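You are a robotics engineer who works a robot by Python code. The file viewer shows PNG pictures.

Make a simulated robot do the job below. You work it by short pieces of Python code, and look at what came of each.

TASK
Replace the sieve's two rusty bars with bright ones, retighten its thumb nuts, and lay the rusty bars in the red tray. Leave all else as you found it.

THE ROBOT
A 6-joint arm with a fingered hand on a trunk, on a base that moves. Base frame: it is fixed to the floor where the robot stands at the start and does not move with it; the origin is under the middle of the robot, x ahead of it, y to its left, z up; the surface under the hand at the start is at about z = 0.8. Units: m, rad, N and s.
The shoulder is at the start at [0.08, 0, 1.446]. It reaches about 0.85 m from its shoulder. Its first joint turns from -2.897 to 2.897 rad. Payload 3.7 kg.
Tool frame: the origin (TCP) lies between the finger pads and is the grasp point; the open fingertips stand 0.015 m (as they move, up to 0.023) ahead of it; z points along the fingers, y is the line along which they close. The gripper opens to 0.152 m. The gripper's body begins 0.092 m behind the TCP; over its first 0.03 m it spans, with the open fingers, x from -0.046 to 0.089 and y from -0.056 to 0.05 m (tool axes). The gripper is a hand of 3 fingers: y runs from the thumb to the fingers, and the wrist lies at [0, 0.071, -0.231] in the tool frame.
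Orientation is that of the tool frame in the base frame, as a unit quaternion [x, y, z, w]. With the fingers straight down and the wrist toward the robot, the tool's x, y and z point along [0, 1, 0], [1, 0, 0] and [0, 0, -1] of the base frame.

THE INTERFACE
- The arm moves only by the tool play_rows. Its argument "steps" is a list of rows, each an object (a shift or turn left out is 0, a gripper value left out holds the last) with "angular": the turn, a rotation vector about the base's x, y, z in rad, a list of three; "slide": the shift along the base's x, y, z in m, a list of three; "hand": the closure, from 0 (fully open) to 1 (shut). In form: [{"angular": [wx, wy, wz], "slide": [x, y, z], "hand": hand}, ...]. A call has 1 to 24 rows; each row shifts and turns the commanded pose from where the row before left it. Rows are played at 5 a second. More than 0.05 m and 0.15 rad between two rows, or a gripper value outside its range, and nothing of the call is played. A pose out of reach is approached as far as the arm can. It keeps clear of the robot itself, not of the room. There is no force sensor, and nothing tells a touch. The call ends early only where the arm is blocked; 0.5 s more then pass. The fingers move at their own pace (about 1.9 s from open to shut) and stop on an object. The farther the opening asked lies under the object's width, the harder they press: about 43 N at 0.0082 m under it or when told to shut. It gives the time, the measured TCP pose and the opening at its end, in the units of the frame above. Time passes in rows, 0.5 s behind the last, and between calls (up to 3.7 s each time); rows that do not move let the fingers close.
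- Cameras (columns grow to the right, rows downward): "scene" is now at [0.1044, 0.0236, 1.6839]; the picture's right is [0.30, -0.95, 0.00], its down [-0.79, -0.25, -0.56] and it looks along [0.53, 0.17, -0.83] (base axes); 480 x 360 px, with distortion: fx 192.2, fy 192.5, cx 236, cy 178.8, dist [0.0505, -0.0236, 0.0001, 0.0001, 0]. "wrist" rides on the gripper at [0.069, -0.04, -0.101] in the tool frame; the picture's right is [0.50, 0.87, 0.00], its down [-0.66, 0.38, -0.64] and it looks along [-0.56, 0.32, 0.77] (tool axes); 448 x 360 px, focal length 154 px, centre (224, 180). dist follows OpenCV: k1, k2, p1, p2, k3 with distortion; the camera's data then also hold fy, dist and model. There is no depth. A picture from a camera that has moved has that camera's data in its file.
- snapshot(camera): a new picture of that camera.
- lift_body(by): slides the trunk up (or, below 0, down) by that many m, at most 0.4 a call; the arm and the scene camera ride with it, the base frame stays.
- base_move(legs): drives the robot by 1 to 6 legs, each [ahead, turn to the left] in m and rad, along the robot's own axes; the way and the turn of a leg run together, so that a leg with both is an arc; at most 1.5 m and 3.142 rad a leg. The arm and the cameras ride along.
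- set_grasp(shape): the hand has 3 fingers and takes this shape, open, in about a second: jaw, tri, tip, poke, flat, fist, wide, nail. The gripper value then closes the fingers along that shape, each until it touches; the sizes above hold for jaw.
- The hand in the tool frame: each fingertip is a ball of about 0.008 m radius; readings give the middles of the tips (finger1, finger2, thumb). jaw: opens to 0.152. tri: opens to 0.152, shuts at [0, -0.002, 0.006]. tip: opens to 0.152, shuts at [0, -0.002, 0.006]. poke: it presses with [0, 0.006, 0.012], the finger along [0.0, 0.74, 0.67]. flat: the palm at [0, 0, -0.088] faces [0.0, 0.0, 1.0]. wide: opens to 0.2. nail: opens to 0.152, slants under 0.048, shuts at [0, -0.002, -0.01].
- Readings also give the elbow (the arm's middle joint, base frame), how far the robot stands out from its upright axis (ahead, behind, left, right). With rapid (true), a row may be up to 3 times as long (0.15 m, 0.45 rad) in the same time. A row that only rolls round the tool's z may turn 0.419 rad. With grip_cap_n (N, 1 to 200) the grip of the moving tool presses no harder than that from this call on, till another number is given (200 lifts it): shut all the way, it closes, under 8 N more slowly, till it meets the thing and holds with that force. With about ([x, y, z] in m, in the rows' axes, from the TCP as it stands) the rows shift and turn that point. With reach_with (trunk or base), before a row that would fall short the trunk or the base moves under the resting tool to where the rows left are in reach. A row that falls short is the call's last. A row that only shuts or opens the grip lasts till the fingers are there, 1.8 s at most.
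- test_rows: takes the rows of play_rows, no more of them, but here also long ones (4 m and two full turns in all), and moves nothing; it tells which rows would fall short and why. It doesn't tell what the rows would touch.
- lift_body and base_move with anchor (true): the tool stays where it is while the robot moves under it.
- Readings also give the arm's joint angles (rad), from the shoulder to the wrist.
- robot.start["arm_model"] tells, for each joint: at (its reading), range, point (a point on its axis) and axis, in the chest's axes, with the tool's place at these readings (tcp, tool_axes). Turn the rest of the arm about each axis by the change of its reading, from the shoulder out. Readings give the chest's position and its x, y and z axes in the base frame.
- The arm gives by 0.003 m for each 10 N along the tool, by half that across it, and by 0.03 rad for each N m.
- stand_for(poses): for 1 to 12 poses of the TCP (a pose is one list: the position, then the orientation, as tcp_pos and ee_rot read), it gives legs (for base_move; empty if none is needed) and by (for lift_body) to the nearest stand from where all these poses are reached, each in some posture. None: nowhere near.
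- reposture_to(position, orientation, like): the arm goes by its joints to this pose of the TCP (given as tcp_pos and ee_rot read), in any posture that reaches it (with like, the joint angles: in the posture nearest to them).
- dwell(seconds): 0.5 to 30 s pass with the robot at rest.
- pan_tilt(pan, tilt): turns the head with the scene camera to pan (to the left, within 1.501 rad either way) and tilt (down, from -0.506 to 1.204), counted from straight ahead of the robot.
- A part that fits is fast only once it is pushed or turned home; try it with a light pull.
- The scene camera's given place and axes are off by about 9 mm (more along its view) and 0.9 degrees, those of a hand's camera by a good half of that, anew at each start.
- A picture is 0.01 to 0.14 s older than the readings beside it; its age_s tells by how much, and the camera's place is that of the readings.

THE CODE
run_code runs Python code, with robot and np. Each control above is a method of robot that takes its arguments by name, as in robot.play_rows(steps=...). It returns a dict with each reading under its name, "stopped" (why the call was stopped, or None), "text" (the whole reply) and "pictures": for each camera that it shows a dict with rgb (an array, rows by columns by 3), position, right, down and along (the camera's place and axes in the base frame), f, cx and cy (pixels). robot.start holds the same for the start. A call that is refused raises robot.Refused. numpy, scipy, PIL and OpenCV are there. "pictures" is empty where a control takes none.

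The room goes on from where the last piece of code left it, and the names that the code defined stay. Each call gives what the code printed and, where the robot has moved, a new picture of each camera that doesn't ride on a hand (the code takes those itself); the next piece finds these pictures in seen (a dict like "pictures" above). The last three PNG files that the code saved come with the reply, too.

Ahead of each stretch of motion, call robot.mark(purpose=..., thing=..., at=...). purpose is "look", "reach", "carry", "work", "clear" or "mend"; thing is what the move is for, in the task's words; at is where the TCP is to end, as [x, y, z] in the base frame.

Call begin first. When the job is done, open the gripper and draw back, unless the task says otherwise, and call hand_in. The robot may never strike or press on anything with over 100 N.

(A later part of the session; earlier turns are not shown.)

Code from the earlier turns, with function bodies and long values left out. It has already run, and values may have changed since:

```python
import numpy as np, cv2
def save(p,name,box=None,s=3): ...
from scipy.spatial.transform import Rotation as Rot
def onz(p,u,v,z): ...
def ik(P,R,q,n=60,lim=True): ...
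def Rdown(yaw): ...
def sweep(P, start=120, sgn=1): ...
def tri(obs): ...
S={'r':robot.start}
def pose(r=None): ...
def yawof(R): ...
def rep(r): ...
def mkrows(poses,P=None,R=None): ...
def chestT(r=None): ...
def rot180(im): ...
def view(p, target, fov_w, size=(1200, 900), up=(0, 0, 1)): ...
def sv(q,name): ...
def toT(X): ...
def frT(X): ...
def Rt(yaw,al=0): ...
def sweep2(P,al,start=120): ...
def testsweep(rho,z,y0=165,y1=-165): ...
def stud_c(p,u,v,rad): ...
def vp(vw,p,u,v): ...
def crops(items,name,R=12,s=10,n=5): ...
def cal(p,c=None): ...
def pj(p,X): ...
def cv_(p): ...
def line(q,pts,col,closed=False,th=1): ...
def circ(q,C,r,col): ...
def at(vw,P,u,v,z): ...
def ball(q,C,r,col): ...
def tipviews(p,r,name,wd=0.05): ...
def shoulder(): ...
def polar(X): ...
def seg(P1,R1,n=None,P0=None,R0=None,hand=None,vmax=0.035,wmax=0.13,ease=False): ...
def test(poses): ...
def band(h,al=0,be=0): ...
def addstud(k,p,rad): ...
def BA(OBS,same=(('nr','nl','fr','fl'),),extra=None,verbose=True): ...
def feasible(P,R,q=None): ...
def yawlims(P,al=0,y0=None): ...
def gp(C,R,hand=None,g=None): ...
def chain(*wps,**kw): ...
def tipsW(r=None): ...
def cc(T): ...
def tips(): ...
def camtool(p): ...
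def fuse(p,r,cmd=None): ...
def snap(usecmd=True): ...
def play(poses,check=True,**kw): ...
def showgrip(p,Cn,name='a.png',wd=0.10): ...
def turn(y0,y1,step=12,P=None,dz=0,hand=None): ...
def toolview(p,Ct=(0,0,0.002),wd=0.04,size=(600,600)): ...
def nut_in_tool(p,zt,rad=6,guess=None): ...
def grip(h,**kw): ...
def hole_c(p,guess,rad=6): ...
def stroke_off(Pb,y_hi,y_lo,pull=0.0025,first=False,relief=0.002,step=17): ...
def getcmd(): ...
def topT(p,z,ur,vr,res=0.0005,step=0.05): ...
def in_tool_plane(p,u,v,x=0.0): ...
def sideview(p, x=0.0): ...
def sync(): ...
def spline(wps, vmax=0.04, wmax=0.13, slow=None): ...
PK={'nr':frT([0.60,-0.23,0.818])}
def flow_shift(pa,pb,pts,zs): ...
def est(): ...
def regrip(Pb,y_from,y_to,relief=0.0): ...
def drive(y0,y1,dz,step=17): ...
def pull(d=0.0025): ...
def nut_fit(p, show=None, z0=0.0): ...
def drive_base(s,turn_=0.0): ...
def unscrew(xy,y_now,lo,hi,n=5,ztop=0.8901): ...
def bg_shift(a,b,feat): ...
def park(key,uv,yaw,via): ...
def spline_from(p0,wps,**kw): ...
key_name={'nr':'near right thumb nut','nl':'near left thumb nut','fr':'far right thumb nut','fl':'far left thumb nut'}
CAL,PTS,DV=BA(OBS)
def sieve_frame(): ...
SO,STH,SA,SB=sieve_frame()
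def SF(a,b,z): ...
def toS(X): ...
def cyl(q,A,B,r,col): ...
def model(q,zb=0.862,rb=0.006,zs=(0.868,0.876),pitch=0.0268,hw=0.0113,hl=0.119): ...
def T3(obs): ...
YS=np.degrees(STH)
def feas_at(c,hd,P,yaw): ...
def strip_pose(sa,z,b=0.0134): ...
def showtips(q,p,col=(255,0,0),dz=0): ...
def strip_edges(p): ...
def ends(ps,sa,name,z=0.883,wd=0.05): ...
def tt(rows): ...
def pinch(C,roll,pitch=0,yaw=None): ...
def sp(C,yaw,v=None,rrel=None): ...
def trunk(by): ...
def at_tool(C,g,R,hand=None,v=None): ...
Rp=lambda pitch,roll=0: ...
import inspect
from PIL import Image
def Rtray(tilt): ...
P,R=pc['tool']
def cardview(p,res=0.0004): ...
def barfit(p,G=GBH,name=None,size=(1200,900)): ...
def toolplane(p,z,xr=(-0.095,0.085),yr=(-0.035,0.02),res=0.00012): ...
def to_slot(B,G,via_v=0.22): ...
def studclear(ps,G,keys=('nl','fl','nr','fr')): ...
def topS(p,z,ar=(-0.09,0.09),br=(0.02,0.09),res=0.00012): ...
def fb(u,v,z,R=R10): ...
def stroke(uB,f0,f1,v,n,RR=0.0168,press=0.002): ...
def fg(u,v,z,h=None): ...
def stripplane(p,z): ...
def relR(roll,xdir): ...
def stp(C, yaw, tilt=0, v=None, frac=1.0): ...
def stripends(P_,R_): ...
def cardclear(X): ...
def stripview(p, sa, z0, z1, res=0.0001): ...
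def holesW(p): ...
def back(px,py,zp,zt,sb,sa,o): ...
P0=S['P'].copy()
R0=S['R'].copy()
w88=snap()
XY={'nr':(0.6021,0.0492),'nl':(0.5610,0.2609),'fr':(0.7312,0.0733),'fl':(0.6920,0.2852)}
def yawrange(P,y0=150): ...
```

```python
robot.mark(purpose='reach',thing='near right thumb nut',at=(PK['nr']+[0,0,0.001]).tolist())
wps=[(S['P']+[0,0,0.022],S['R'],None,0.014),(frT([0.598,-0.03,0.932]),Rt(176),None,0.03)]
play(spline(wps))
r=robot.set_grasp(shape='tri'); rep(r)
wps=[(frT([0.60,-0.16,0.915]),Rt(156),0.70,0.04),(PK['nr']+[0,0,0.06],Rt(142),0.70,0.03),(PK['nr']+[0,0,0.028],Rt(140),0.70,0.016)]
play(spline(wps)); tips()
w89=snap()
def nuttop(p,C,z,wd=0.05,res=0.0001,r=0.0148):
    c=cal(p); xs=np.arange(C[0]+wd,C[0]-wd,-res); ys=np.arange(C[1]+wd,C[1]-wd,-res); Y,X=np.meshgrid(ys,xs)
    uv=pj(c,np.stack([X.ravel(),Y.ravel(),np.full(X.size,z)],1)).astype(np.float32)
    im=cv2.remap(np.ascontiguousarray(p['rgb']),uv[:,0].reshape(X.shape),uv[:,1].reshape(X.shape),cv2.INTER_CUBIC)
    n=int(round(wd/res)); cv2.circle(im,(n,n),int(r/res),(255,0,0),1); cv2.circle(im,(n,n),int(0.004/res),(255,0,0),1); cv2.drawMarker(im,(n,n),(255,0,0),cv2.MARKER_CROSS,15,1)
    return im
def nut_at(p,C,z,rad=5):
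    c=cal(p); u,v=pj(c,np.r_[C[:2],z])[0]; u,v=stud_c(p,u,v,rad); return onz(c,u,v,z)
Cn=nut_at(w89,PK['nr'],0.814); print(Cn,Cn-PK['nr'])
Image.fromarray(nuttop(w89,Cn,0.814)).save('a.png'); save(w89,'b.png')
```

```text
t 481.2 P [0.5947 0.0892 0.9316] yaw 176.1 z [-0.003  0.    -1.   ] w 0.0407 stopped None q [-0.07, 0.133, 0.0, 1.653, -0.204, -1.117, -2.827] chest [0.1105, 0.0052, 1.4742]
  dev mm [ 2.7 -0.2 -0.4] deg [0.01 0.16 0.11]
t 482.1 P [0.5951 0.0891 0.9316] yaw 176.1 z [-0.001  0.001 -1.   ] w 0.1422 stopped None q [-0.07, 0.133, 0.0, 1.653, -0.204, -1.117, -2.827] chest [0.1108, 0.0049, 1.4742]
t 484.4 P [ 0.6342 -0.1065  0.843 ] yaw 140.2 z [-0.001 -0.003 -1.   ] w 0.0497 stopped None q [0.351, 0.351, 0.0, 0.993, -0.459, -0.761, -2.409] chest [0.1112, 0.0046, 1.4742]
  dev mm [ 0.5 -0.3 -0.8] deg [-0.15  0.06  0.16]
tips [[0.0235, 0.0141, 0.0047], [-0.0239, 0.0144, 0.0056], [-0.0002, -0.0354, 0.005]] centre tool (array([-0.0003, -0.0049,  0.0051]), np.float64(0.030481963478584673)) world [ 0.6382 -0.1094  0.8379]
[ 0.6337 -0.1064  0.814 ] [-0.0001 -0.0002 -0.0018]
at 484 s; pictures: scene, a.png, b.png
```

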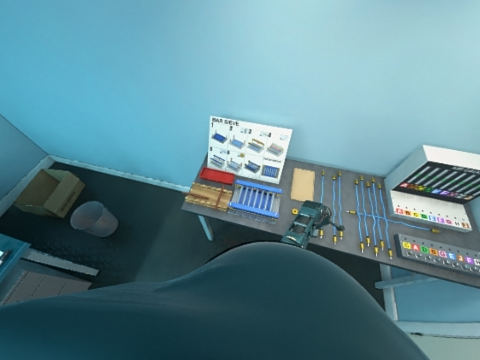

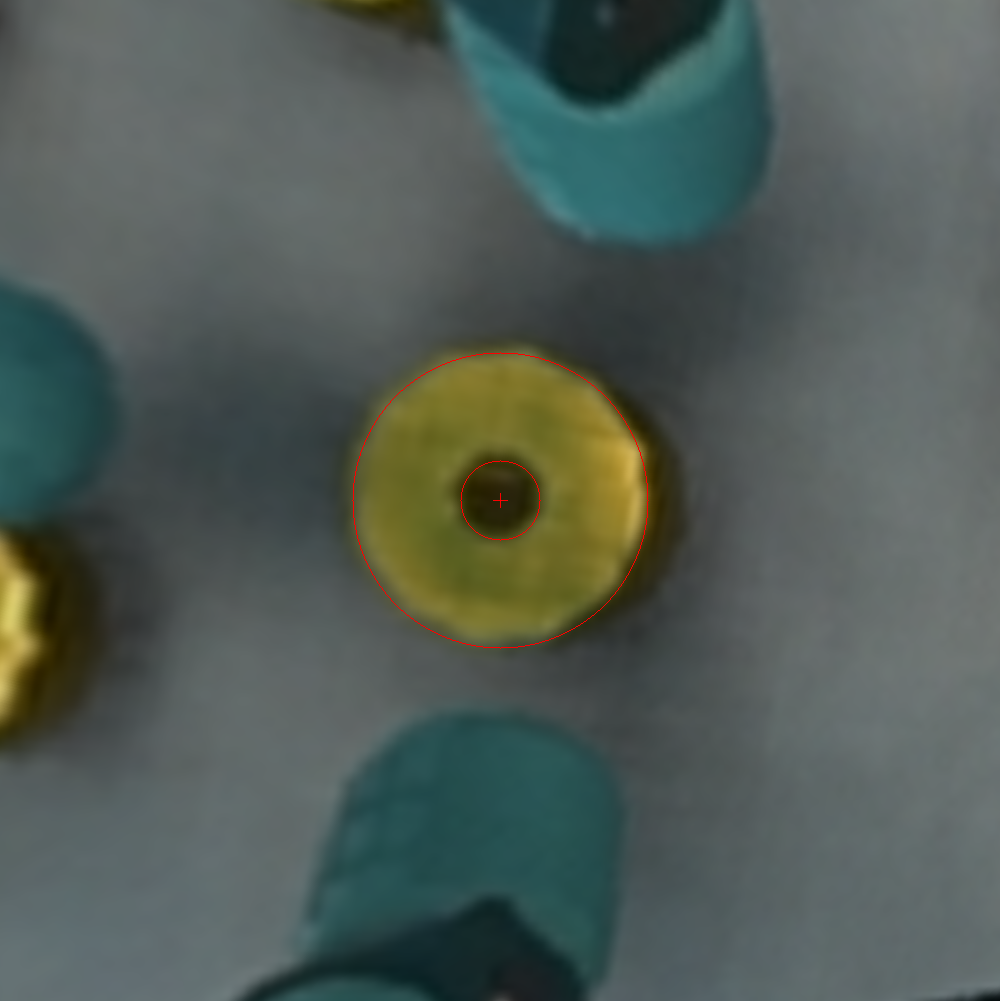

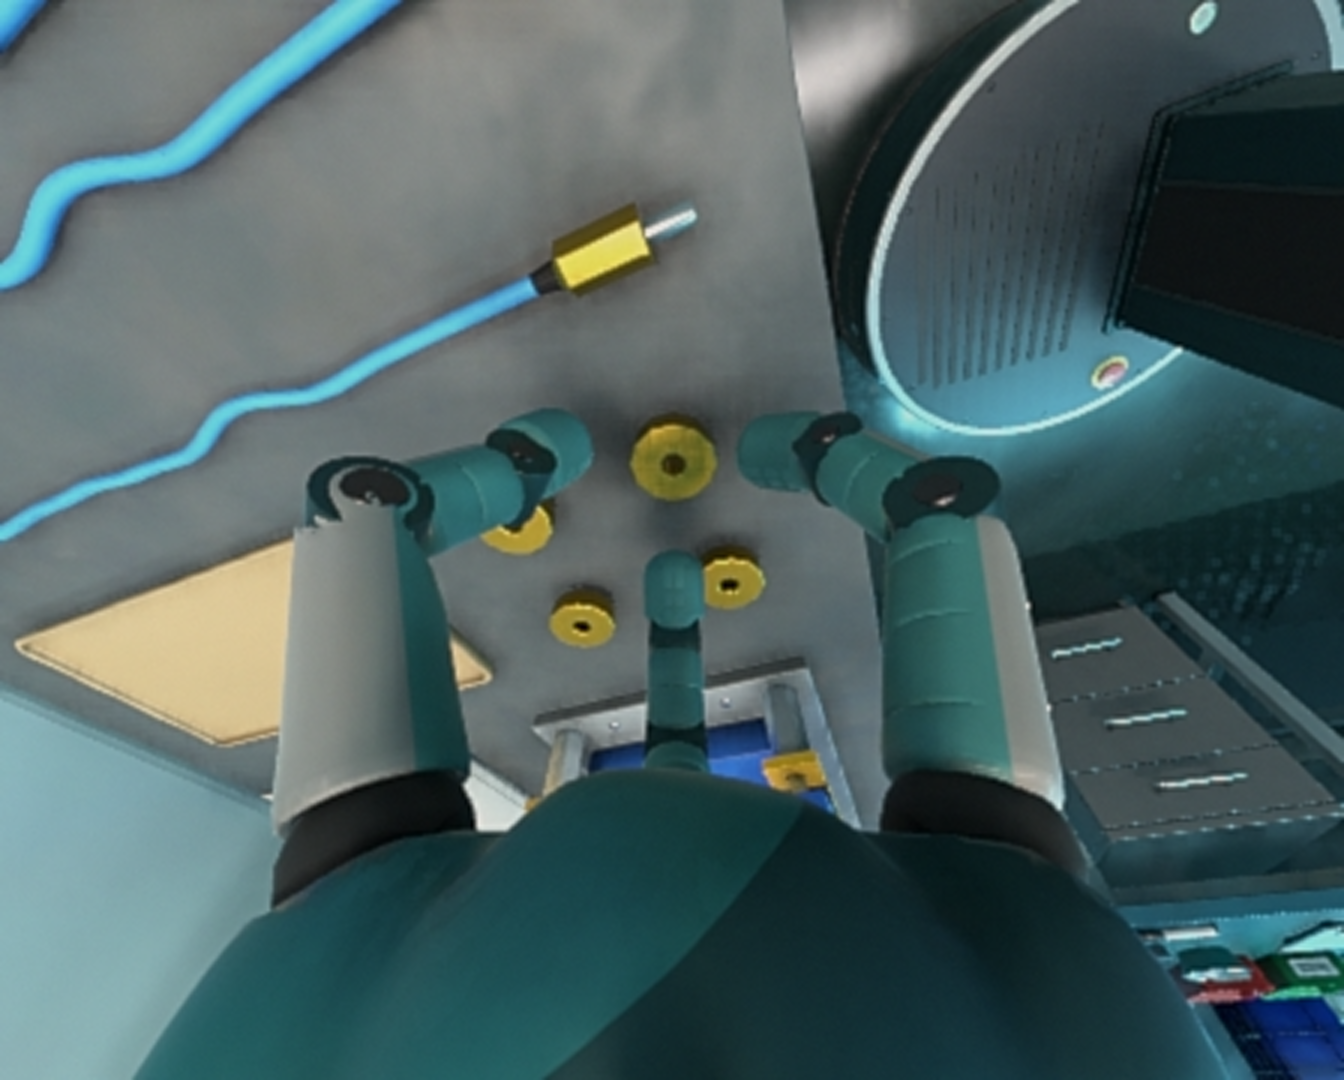

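```python
def pick_nut(key,Cn,yaw):
    R=Rt(yaw); Pg=np.r_[Cn[:2],0.8166]-R@np.array([0.0006,-0.0002,0])
    play([(Pg+[0,0,dz],R,None) for dz in (0.016,0.007,0.002,0.0)]); tips()
    grip(1.0,grip_cap_n=20); tips(); a=snap()
    robot.mark(purpose='carry',thing=key_name[key],at=np.r_[XY[key],0.899].tolist())
    play([(Pg+[0,0,dz],R,None) for dz in (0.002,0.006,0.013)]); tips(); b=snap()
    return a,b
def nuttool(p,z=0.0028,wd=0.03,res=0.0001):
    P,R=p['tool']; c=cal(p); xs=np.arange(-wd,wd,res); X,Y=np.meshgrid(xs,xs)
    uv=pj(c,P+np.stack([X.ravel(),Y.ravel(),np.full(X.size,z)],1)@R.T).astype(np.float32)
    im=cv2.remap(np.ascontiguousarray(p['rgb']),uv[:,0].reshape(X.shape),uv[:,1].reshape(X.shape),cv2.INTER_CUBIC)
    n=int(round(wd/res)); cv2.circle(im,(n,n),148,(255,0,0),1); cv2.circle(im,(n,n),40,(255,0,0),1); cv2.drawMarker(im,(n,n),(255,0,0),cv2.MARKER_CROSS,15,1)
    return im
a,w90=pick_nut('nr',Cn,140)
print(nut_fit(a),nut_fit(w90),nut_in_tool(a,0.0028)[0],nut_in_tool(w90,0.0028)[0])
Image.fromarray(np.hstack([nuttool(a),nuttool(w90)])).save('a.png')
```

```text
t 486.5 P [ 0.6325 -0.1058  0.815 ] yaw 140.2 z [-0.001 -0.003 -1.   ] w 0.0463 stopped None q [0.349, 0.401, 0.0, 0.798, -0.546, -0.634, -2.295] chest [0.1107, 0.0049, 1.4742]
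  dev mm [-1.4  0.  -1.6] deg [-0.15  0.06  0.16]
tips [[0.0266, 0.0157, 0.0062], [-0.0271, 0.0151, 0.0058], [0.0002, -0.0304, 0.0053]] centre tool (array([-0.0001,  0.0004,  0.0058]), np.float64(0.030772047582576467)) world [ 0.6323 -0.1055  0.8092]
t 488.0 P [ 0.6327 -0.1058  0.8146] yaw 140.2 z [-0.001 -0.003 -1.   ] w 0.027 stopped None q [0.349, 0.401, 0.0, 0.796, -0.546, -0.634, -2.295] chest [0.1112, 0.0047, 1.4741]
  dev mm [-1.2  0.  -2. ] deg [-0.15  0.06  0.16]
tips [[0.0184, 0.0099, 0.0049], [-0.0161, 0.0084, 0.0055], [0.0003, -0.0181, 0.0048]] centre tool (array([0.0015, 0.001 , 0.0051]), np.float64(0.019108904184931087)) world [ 0.631  -0.1063  0.8095]
t 489.1 P [ 0.6344 -0.1049  0.8301] yaw 140.2 z [-0.001 -0.003 -1.   ] w 0.027 stopped None q [0.349, 0.377, 0.0, 0.895, -0.501, -0.698, -2.354] chest [0.1108, 0.005, 1.4742]
  dev mm [0.5 0.9 0.5] deg [-0.15  0.06  0.16]
tips [[0.0184, 0.0099, 0.0049], [-0.0161, 0.0084, 0.0055], [0.0003, -0.0181, 0.0048]] centre tool (array([0.0015, 0.001 , 0.0051]), np.float64(0.019108904184931087)) world [ 0.6327 -0.1054  0.825 ]
[0.0021 0.0013 0.0018] [0.0021 0.0014 0.002 ] [0.0014 0.0017 0.0028] [0.0016 0.0017 0.0028]
at 489 s; pictures: scene, a.png
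```

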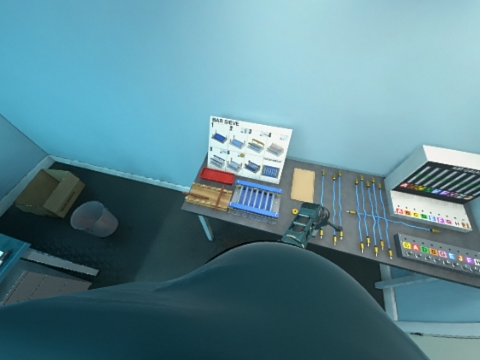

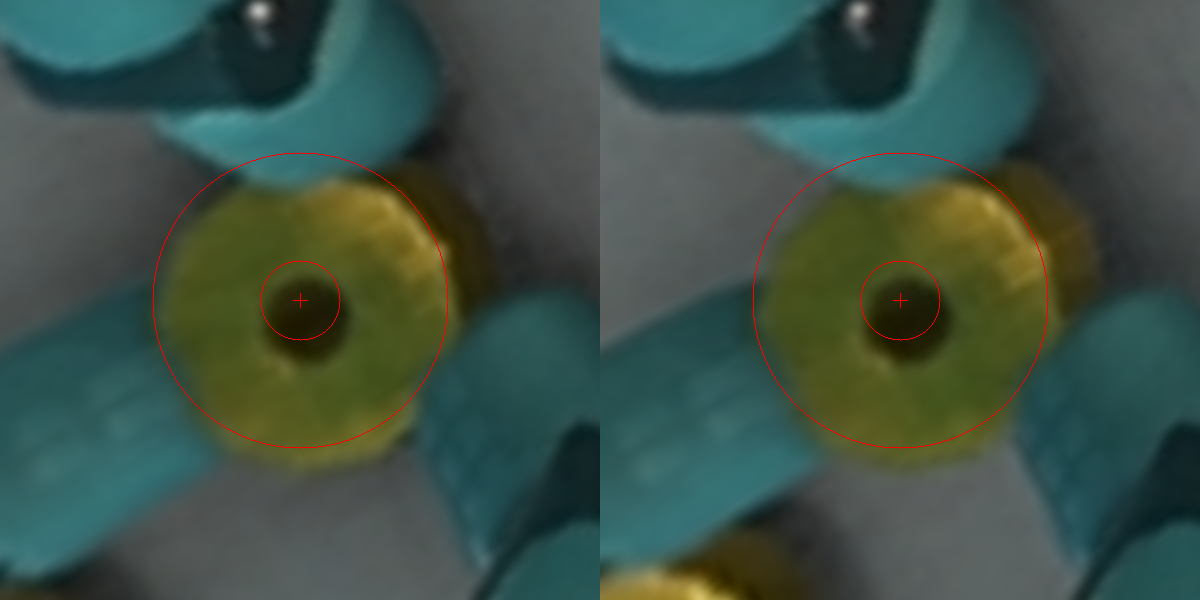

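```python
GN=np.array([0.0015,0.0013,0.0017]); HI,LO=177,-167
ST_={k:np.r_[PTS[k][:2],0.8904] for k in ('nr','nl','fr','fl')}
Cs=ST_['nr']
wps=[at_tool(np.r_[Cn[:2]+[0,0.006],0.875],GN,Rt(148),None,0.025),
     at_tool(np.r_[Cs[:2]+[0.008,-0.05],0.926],GN,Rt(170),None,0.035),
     at_tool(Cs+[0,0,0.032],GN,Rt(HI),None,0.018)]
play(spline(wps))
w91=snap()
im=nuttop(w91,Cs,0.8904,wd=0.03,res=0.0001,r=0.0032)
Image.fromarray(np.hstack([im,nuttool(w91,0.0017)])).save('a.png'); save(w91,'b.png',(130,90,320,230),6)
P,R=w91['tool']; print('nut',P+R@GN)
```

```text
t 491.4 P [0.6036 0.0514 0.9226] yaw 177.1 z [-0.    -0.003 -1.   ] w 0.0264 stopped None q [0.042, 0.14, 0.0, 1.614, -0.119, -1.063, -2.962] chest [0.1109, 0.0052, 1.4742]
  dev mm [ 0.3 -0.  -1.5] deg [-0.16  0.    0.08]
Traceback (most recent call last):
  File "code160", line 10, in <module>
    Image.fromarray(np.hstack([im,nuttool(w91,0.0017)])).save('a.png'); save(w91,'b.png',(130,90,320,230),6)
                    ~~~~~~~~~^^^^^^^^^^^^^^^^^^^^^^^^^^
ValueError: all the input array dimensions except for the concatenation axis must match exactly, but along dimension 0, the array at index 0 has size 601 and the array at index 1 has size 600
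at 491 s; pictures: scene
```

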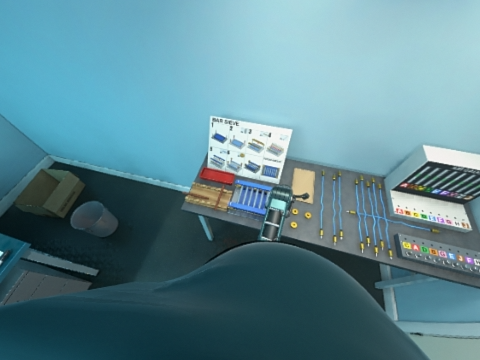

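```python
def studnut(p,Cs,zn=0.0017):
    return np.hstack([nuttop(p,Cs,0.8904,wd=0.03,res=0.0001,r=0.0032)[:600,:600],nuttop(p,Cs,0.8765,wd=0.03,res=0.0001,r=0.005)[:600,:600],nuttool(p,zn)[:600,:600]])
Image.fromarray(studnut(w91,Cs)).save('a.png'); save(w91,'b.png',(130,90,320,230),6)
P,R=w91['tool']; print('nut',P+R@GN,Cs)
```

```text
nut [0.6026 0.0509 0.9219] [0.6019 0.05   0.8904]
at 491 s; pictures: a.png, b.png
```

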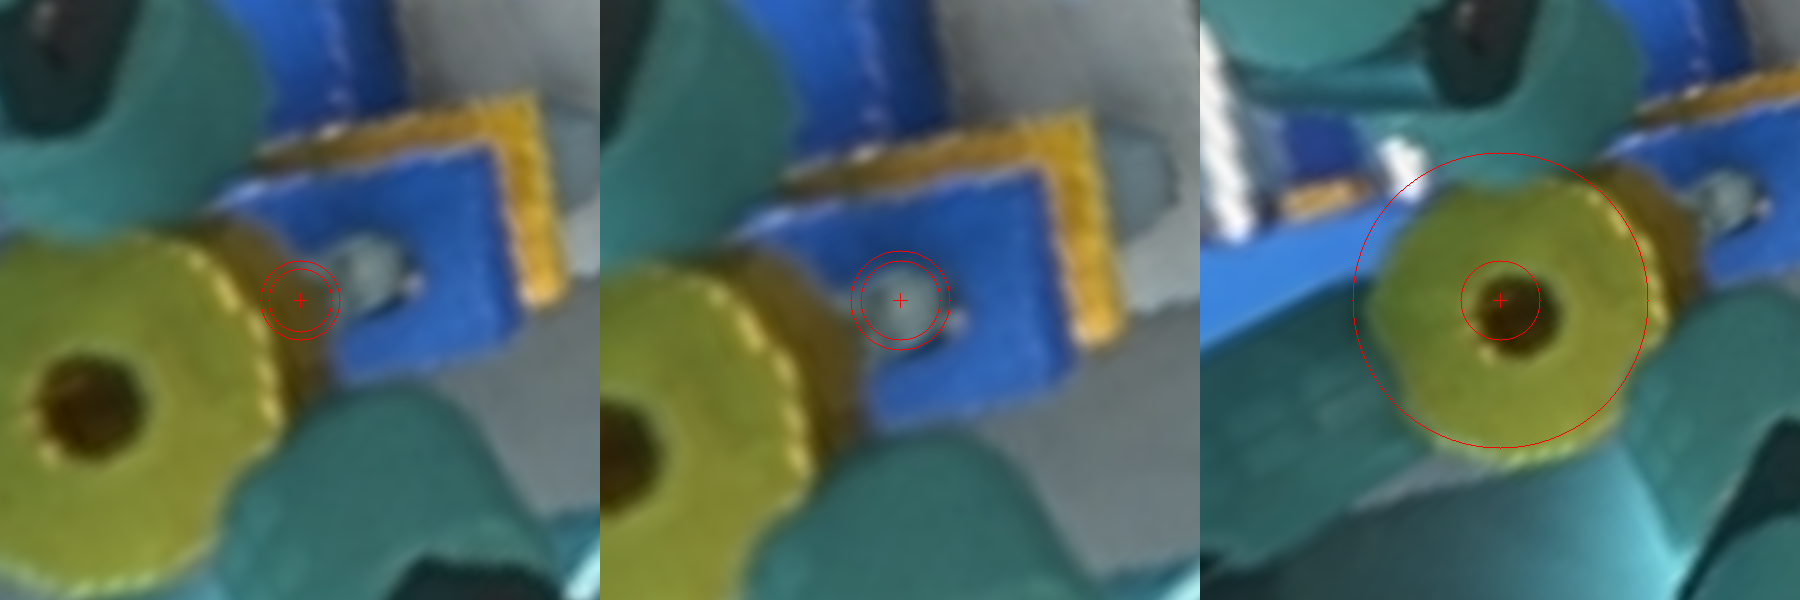

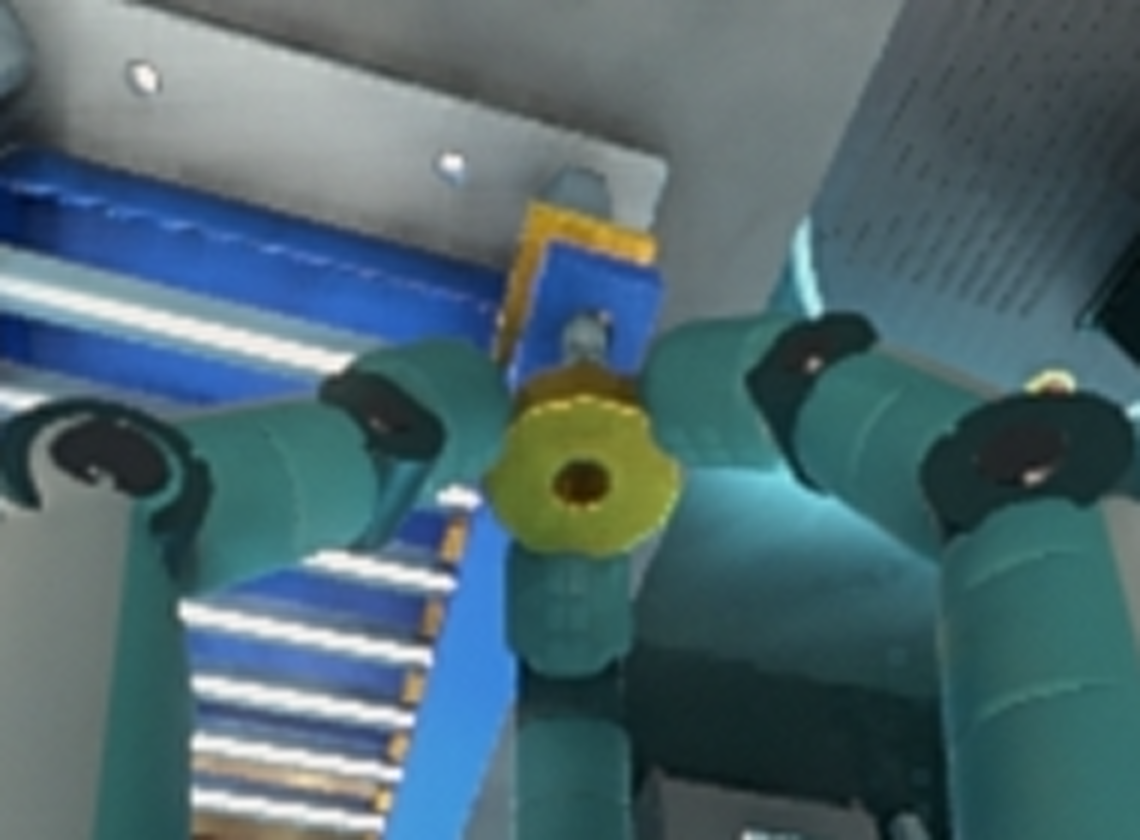

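```python
Cc=Cs+[-0.0009,-0.0010,0]
def nz(z,C=None,yaw=None): return at_tool(np.r_[(Cc if C is None else C)[:2],z],GN,Rt(HI if yaw is None else yaw))
play([nz(z) for z in (0.916,0.910,0.9065,0.904,0.902,0.900)])
w92=snap()
Image.fromarray(np.hstack([nuttool(w91,0.0017),nuttool(w92,0.0017)])).save('a.png'); print(est())
```

```text
t 493.1 P [0.6031 0.051  0.9004] yaw 177.1 z [ 0.  0. -1.] w 0.0264 stopped None q [0.047, 0.134, 0.0, 1.538, -0.12, -0.983, -2.953] chest [0.1109, 0.005, 1.4742]
  dev mm [ 0.7  0.6 -1.3] deg [0.   0.   0.08]
(array([0.6031, 0.051 , 0.9004]), array([0.603 , 0.0491, 0.9017]), array([0.6022, 0.0503, 0.9019]))
at 493 s; pictures: scene, a.png
```

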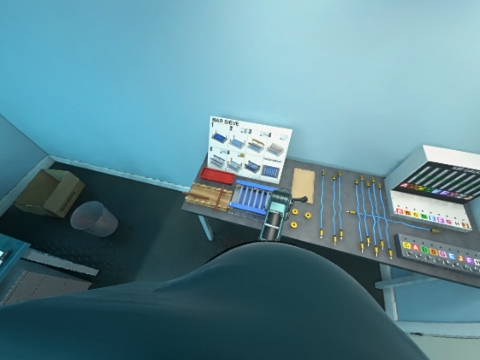

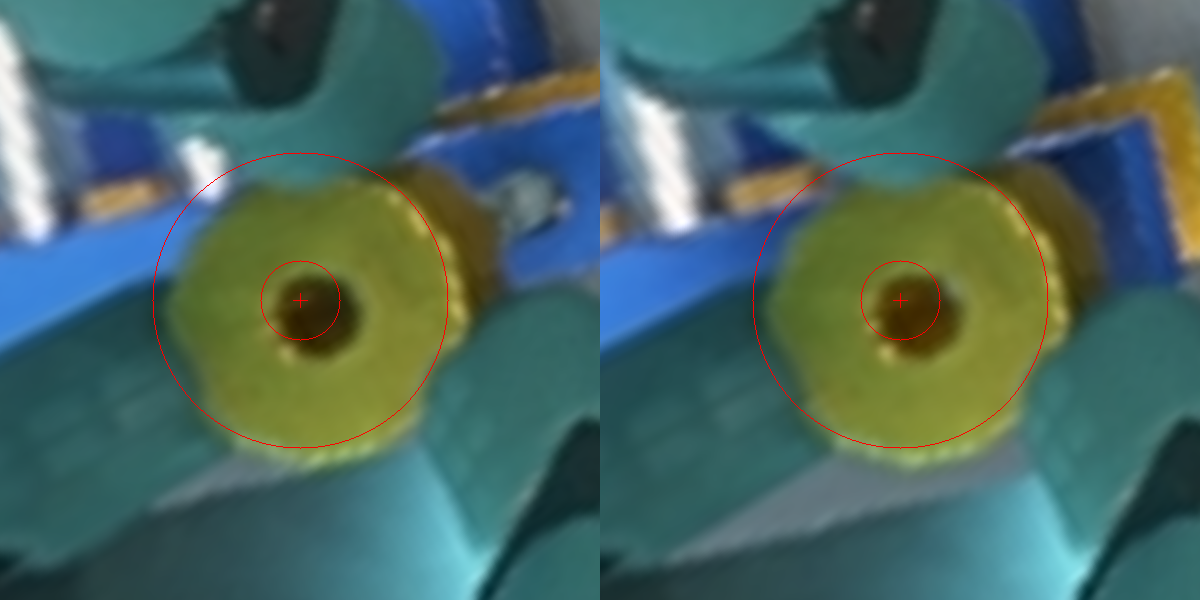

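```python
play([nz(z) for z in (0.8975,0.896,0.8948)])
w93=snap(); print(est())
robot.mark(purpose='work',thing='near right thumb nut',at=S['P'].tolist())
def spin_about(y0,y1,step=17,dz=0.0):
    off=S['R']@GN; off[2]=0; n=int(np.ceil(abs(y1-y0)/step)); C=S['P']+off
    rows=[{'angular':[0,0,float(np.radians((y1-y0)/n))],'slide':[0,0,0]} for _ in range(n)]
    r=robot.play_rows(steps=rows,about=off.tolist()); rep(r)
    S['R']=Rt(y1); o2=S['R']@GN; o2[2]=0; S['P']=C-o2; print('cmd vs planned',((getcmd()-S['P'])*1000).round(1)); return r
try:
    spin_about(HI,5)
except robot.Refused as e: print('refused',e)
w94=snap()
Image.fromarray(np.hstack([nuttool(w93,0.0017),nuttool(w94,0.0017)])).save('a.png'); print(est())
```

```text
t 494.2 P [0.6042 0.0504 0.8977] yaw 177.1 z [ 0.001 -0.001 -1.   ] w 0.0271 stopped None q [0.047, 0.136, 0.0, 1.517, -0.122, -0.963, -2.951] chest [0.1107, 0.0051, 1.4742]
  dev mm [ 1.8 -0.   1.2] deg [-0.08 -0.08  0.08]
(array([0.6042, 0.0504, 0.8977]), array([0.6037, 0.0491, 0.897 ]), array([0.6021, 0.0505, 0.8971]))
t 497.1 P [0.6013 0.049  0.8969] yaw 4.9 z [-0.001  0.001 -1.   ] w 0.027 stopped None q [0.077, 0.667, 0.0, 0.644, -0.01, -2.012, -0.014] chest [0.1106, 0.0046, 1.4741]
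cmd vs planned [-0.1 -0.2  0.5]
(array([0.6013, 0.049 , 0.8969]), array([0.5999, 0.0459, 0.8963]), array([0.5998, 0.0472, 0.897 ]))
at 497 s; pictures: scene, a.png
```

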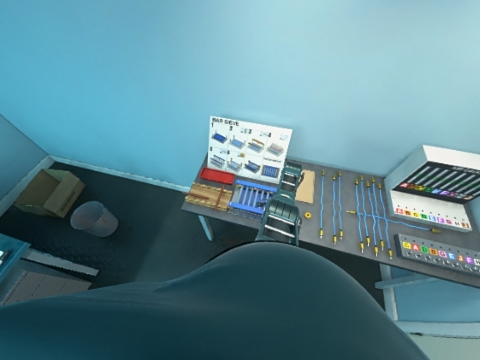

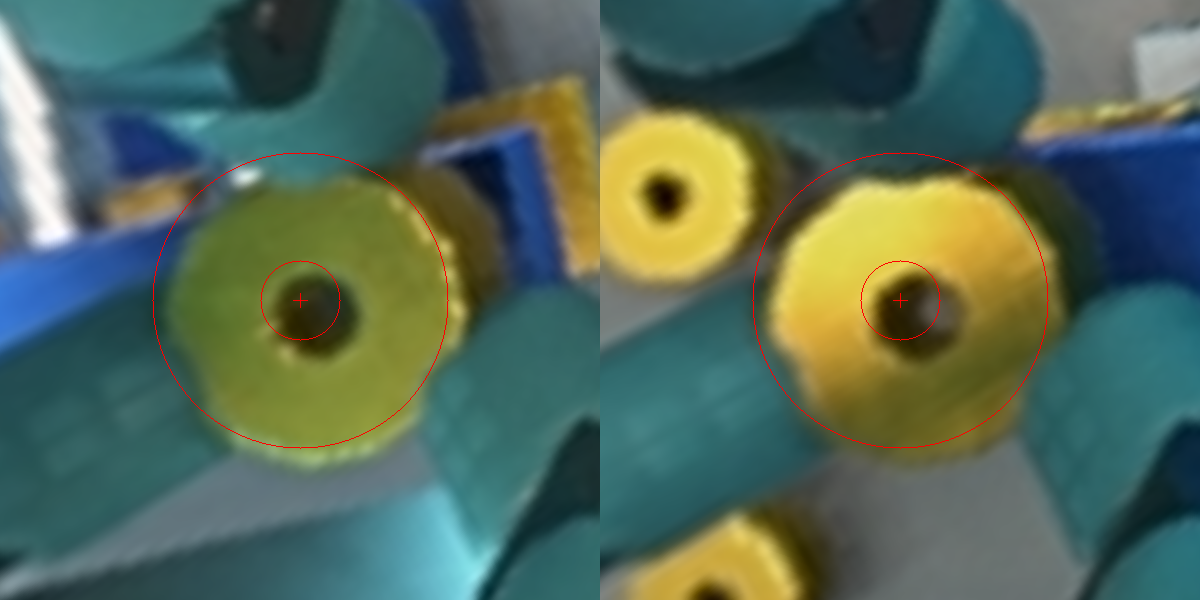

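```python
play([(S['P']-[0,0,0.0011],S['R'],None)],check=False)
spin_about(5,LO)
w95=snap(); print(est())
a,b=pull(0.003)
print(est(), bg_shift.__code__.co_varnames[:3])
Image.fromarray(np.hstack([nuttool(w95,0.0017),nuttool(b,0.0017)])).save('a.png')
```

```text
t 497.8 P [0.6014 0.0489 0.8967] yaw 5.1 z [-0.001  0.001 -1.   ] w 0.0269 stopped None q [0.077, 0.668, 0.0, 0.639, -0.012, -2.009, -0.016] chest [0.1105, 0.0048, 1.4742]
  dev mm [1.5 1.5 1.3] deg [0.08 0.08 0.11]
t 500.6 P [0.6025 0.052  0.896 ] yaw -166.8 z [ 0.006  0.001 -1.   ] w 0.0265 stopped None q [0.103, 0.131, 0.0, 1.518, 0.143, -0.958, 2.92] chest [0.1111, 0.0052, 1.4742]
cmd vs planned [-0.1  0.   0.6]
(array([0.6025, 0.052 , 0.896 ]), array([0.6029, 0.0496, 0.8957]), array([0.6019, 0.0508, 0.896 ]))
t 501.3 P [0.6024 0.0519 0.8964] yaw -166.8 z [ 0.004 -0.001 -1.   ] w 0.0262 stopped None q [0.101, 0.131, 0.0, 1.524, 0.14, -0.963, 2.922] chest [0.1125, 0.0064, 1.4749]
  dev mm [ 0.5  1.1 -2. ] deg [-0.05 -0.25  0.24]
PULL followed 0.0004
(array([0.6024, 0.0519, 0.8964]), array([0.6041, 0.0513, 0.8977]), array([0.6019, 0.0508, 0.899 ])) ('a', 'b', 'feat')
at 501 s; pictures: scene, a.png
```

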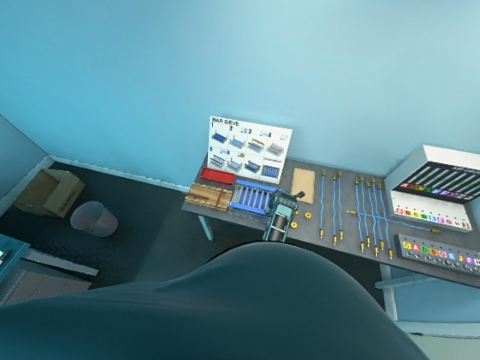

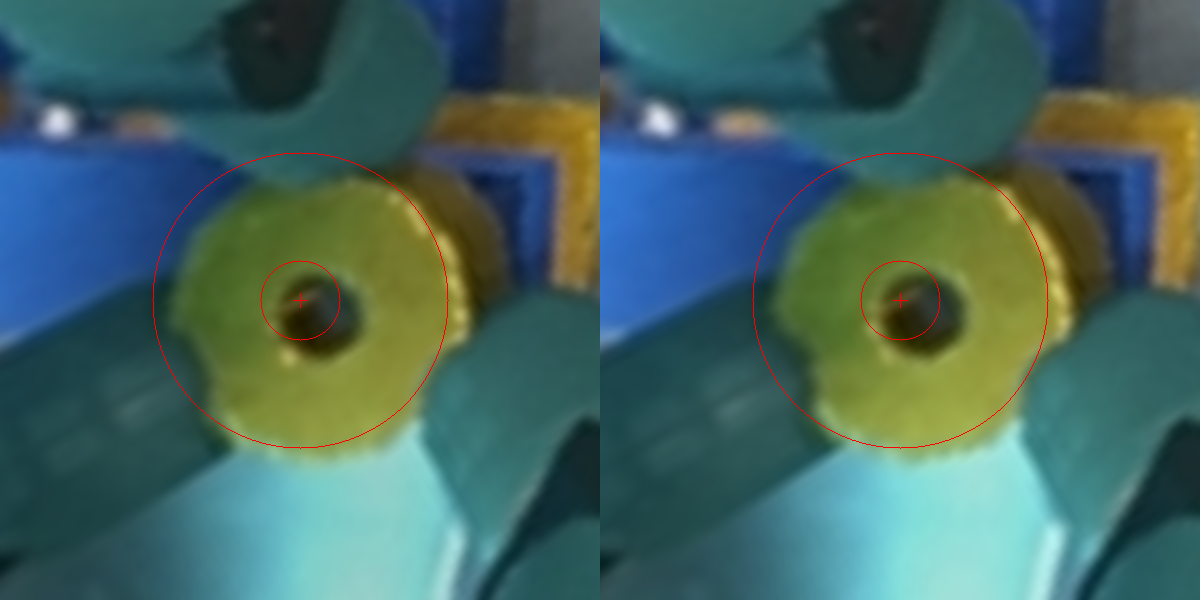

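```python
def back_stroke(Pb,lo,hi,relief=0.0):
    Pb=np.array(Pb); Pm=S['P']-[0,0,relief]
    play(([(Pm,S['R'],None)] if relief else [])+[(Pm,S['R'],0.68),(Pb,Rt(lo+8),None)]+turn(lo+8,hi,21,P=Pb))
def down_stroke(Pb,hi,lo,cap=20):
    play([(np.array(Pb),S['R'],1.0)]+turn(hi,lo,18,P=np.array(Pb)),grip_cap_n=cap)
xy=(0.6017,0.0492); hist=[]
for i,z in enumerate((0.8962,0.8950,0.8938)):
    Pb=np.r_[xy,z]
    back_stroke(Pb,LO,HI,relief=0.0022 if i==0 else 0)
    p1=snap(); down_stroke(Pb,HI,LO); tips(); p2=snap(); hist+= [p1,p2]
    print(i,nut_fit(p1),nut_fit(p2))
Image.fromarray(np.vstack([np.hstack([nuttool(x,0.0025) for x in hist[0::2]]),np.hstack([nuttool(x,0.0025) for x in hist[1::2]])])).save('a.png')
```

```text
t 506.7 P [0.6014 0.0479 0.8961] yaw 176.9 z [-0.001  0.001 -1.   ] w 0.0481 stopped None q [0.049, 0.133, 0.0, 1.518, -0.122, -0.963, -2.953] chest [0.1106, 0.0062, 1.4747]
  dev mm [-0.3 -1.3 -0.1] deg [ 0.08  0.08 -0.08]
t 512.6 P [0.6041 0.0482 0.8951] yaw -166.9 z [ 0.001  0.002 -1.   ] w 0.0226 stopped None q [0.108, 0.134, 0.0, 1.513, 0.145, -0.962, 2.918] chest [0.1117, 0.0064, 1.4748]
  dev mm [ 2.4 -1.  -1.1] deg [ 0.09 -0.07  0.07]
tips [[0.0172, 0.0101, 0.0058], [-0.0168, 0.0099, 0.0057], [-0.0002, -0.0177, 0.0058]] centre tool (array([0.0003, 0.0014, 0.0058]), np.float64(0.019068494834588463)) world [0.6028 0.0477 0.8893]
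0 [ 0.0011 -0.0003  0.0023] [ 0.0013  0.     -0.0002]
t 517.7 P [0.6032 0.0506 0.8952] yaw 176.9 z [ 0.  0. -1.] w 0.0503 stopped None q [0.045, 0.134, 0.0, 1.511, -0.124, -0.958, -2.95] chest [0.1105, 0.0057, 1.4753]
  dev mm [1.5 1.4 0.2] deg [ 0.    0.   -0.08]
t 523.4 P [0.6037 0.0517 0.893 ] yaw -167.2 z [-0.002  0.007 -1.   ] w 0.0252 stopped None q [0.106, 0.134, 0.0, 1.508, 0.147, -0.958, 2.923] chest [0.111, 0.0073, 1.4742]
  dev mm [ 2.   2.5 -2. ] deg [ 0.39  0.13 -0.25]
tips [[0.0176, 0.0098, 0.005], [-0.0157, 0.0096, 0.0057], [-0.0002, -0.018, 0.0047]] centre tool (array([0.001 , 0.0008, 0.0051]), np.float64(0.018866523869809675)) world [0.6031 0.0506 0.8879]
1 [0.0014 0.0003 0.0031] [0.0017 0.0008 0.0028]
t 528.6 P [0.6008 0.0508 0.8945] yaw 177.3 z [ 0.003 -0.    -1.   ] w 0.0495 stopped None q [0.049, 0.133, 0.0, 1.51, -0.117, -0.953, -2.962] chest [0.1118, 0.0064, 1.4748]
  dev mm [-0.9  1.6  0.7] deg [-0.   -0.16  0.32]
t 534.3 P [0.6014 0.0492 0.8924] yaw -167.2 z [-0.002 -0.003 -1.   ] w 0.0259 stopped None q [0.106, 0.134, 0.0, 1.504, 0.14, -0.956, 2.922] chest [0.1114, 0.0061, 1.4747]
  dev mm [-0.3  0.  -1.4] deg [-0.18  0.14 -0.18]
tips [[0.016, 0.0091, 0.0051], [-0.0157, 0.0091, 0.006], [0.0002, -0.0203, 0.0048]] centre tool (array([ 0.0002, -0.0013,  0.0053]), np.float64(0.01897251486448793)) world [0.6027 0.0493 0.8871]
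2 [0.0013 0.0001 0.0021] [ 0.0005 -0.0014  0.0011]
at 534 s; pictures: scene, a.png
```

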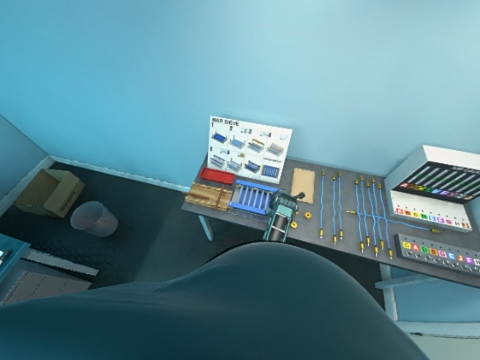

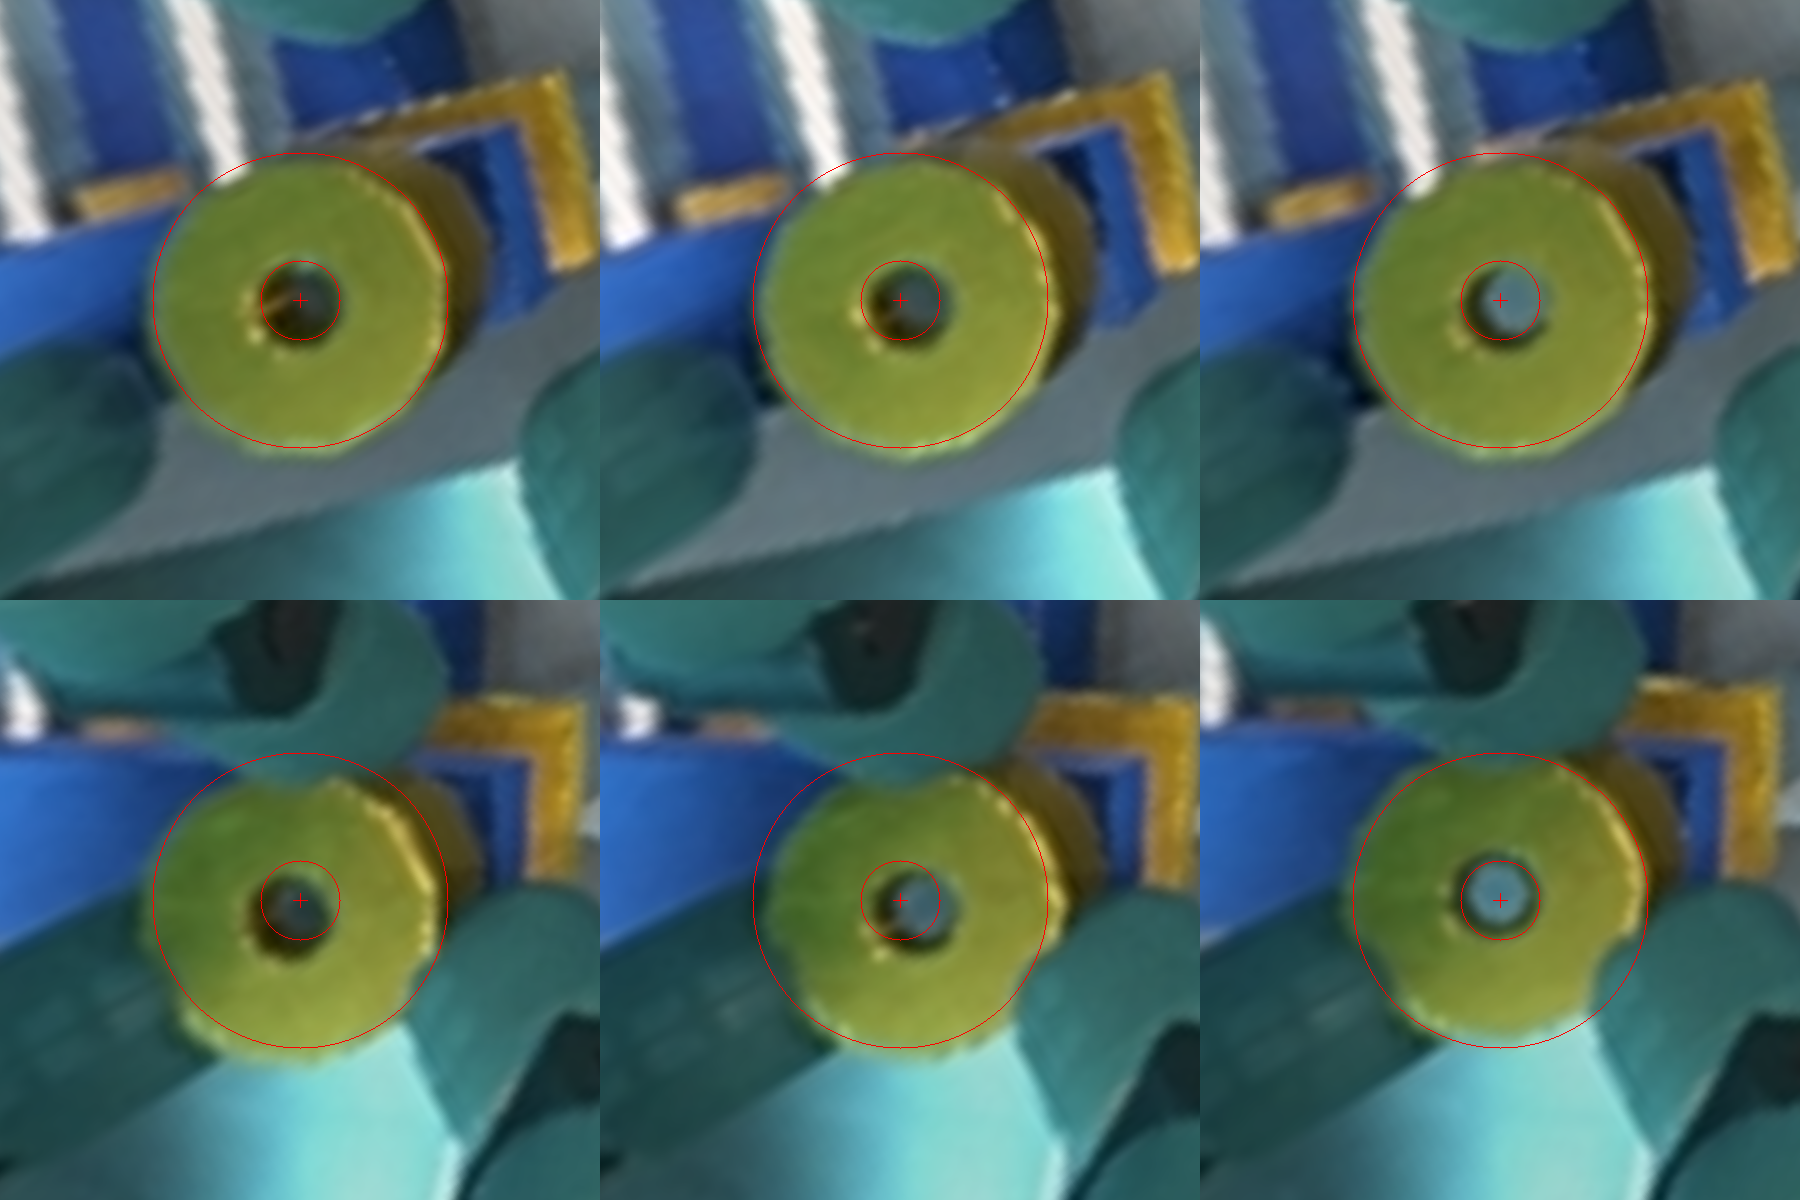

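```python
def lag():
    return -np.degrees(Rot.from_matrix(S['R']@pose()[1].T).as_rotvec()[2])
Pb=np.r_[xy,0.8932]
back_stroke(Pb,LO,HI)
hist=[snap()]
y=HI; first=True
for k in range(5):
    y1=y-(90 if first else 50)
    play(([(Pb,S['R'],1.0)] if first else [])+turn(y,y1,13,P=Pb),grip_cap_n=30); first=False; y=y1
    hist.append(snap()); print('turned',HI-y,'lag',round(lag(),2),S['r']['fingertips'])
    if lag()>0.55: break
Image.fromarray(np.vstack([np.hstack([nuttool(x,0.0025) for x in (hist+hist[-1:]*6)[:3]]),np.hstack([nuttool(x,0.0025) for x in (hist+hist[-1:]*6)[3:6]])])).save('a.png')
```

```text
t 539.4 P [0.6024 0.0504 0.894 ] yaw 176.8 z [ 0.     0.003 -1.   ] w 0.0469 stopped None q [0.049, 0.134, 0.0, 1.506, -0.122, -0.951, -2.95] chest [0.1116, 0.006, 1.4748]
  dev mm [0.7 1.2 0.8] deg [ 0.16 -0.   -0.16]
t 542.5 P [0.6024 0.0466 0.8923] yaw 87.0 z [-0.    -0.006 -1.   ] w 0.0215 stopped None q [-0.087, 0.414, 0.0, 1.087, -0.677, -1.703, -1.302] chest [0.1113, 0.006, 1.4759]
  dev mm [ 0.7 -2.6 -0.9] deg [-0.34  0.01  0.02]
turned 90 lag 0.02 [[0.0179, 0.0102, 0.0067], [-0.0162, 0.0102, 0.0051], [-0.0002, -0.017, 0.0058]]
t 543.8 P [0.5984 0.046  0.8923] yaw 37.0 z [-0.004 -0.003 -1.   ] w 0.0213 stopped None q [-0.003, 0.614, 0.0, 0.73, -0.339, -1.963, -0.524] chest [0.1108, 0.0059, 1.4743]
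  dev mm [-3.3 -3.2 -0.9] deg [-0.15  0.2   0.02]
turned 140 lag 0.02 [[0.0179, 0.0102, 0.0067], [-0.017, 0.0093, 0.0053], [0.0, -0.0145, 0.0046]]
t 545.1 P [0.5986 0.051  0.8919] yaw -12.6 z [-0.011 -0.006 -1.   ] w 0.0216 stopped None q [0.115, 0.667, 0.0, 0.625, 0.173, -1.977, 0.271] chest [0.1098, 0.0071, 1.4759]
  dev mm [-3.1  1.8 -1.3] deg [-0.34  0.61  0.41]
turned 190 lag 0.41 [[0.0179, 0.0102, 0.0067], [-0.018, 0.0099, 0.0052], [0.0, -0.0145, 0.0046]]
t 546.6 P [0.5979 0.0522 0.8912] yaw -62.9 z [-0.012 -0.003 -1.   ] w 0.0215 stopped None q [0.218, 0.483, 0.0, 0.965, 0.604, -1.819, 1.073] chest [0.1115, 0.0078, 1.4748]
  dev mm [-3.8  3.  -2. ] deg [-0.16  0.67  0.07]
turned 240 lag 0.07 [[0.0179, 0.0107, 0.0059], [-0.018, 0.0099, 0.0052], [0.0, -0.0145, 0.0046]]
t 548.1 P [0.6022 0.0523 0.8923] yaw -113.0 z [-0.01   0.002 -1.   ] w 0.0216 stopped None q [0.236, 0.269, 0.0, 1.316, 0.674, -1.386, 1.831] chest [0.1121, 0.0076, 1.4752]
  dev mm [ 0.5  3.1 -0.9] deg [0.11 0.56 0.04]
turned 290 lag 0.04 [[0.0185, 0.0098, 0.0062], [-0.018, 0.0099, 0.0052], [-0.0001, -0.0162, 0.0058]]
at 548 s; pictures: scene, a.png
```

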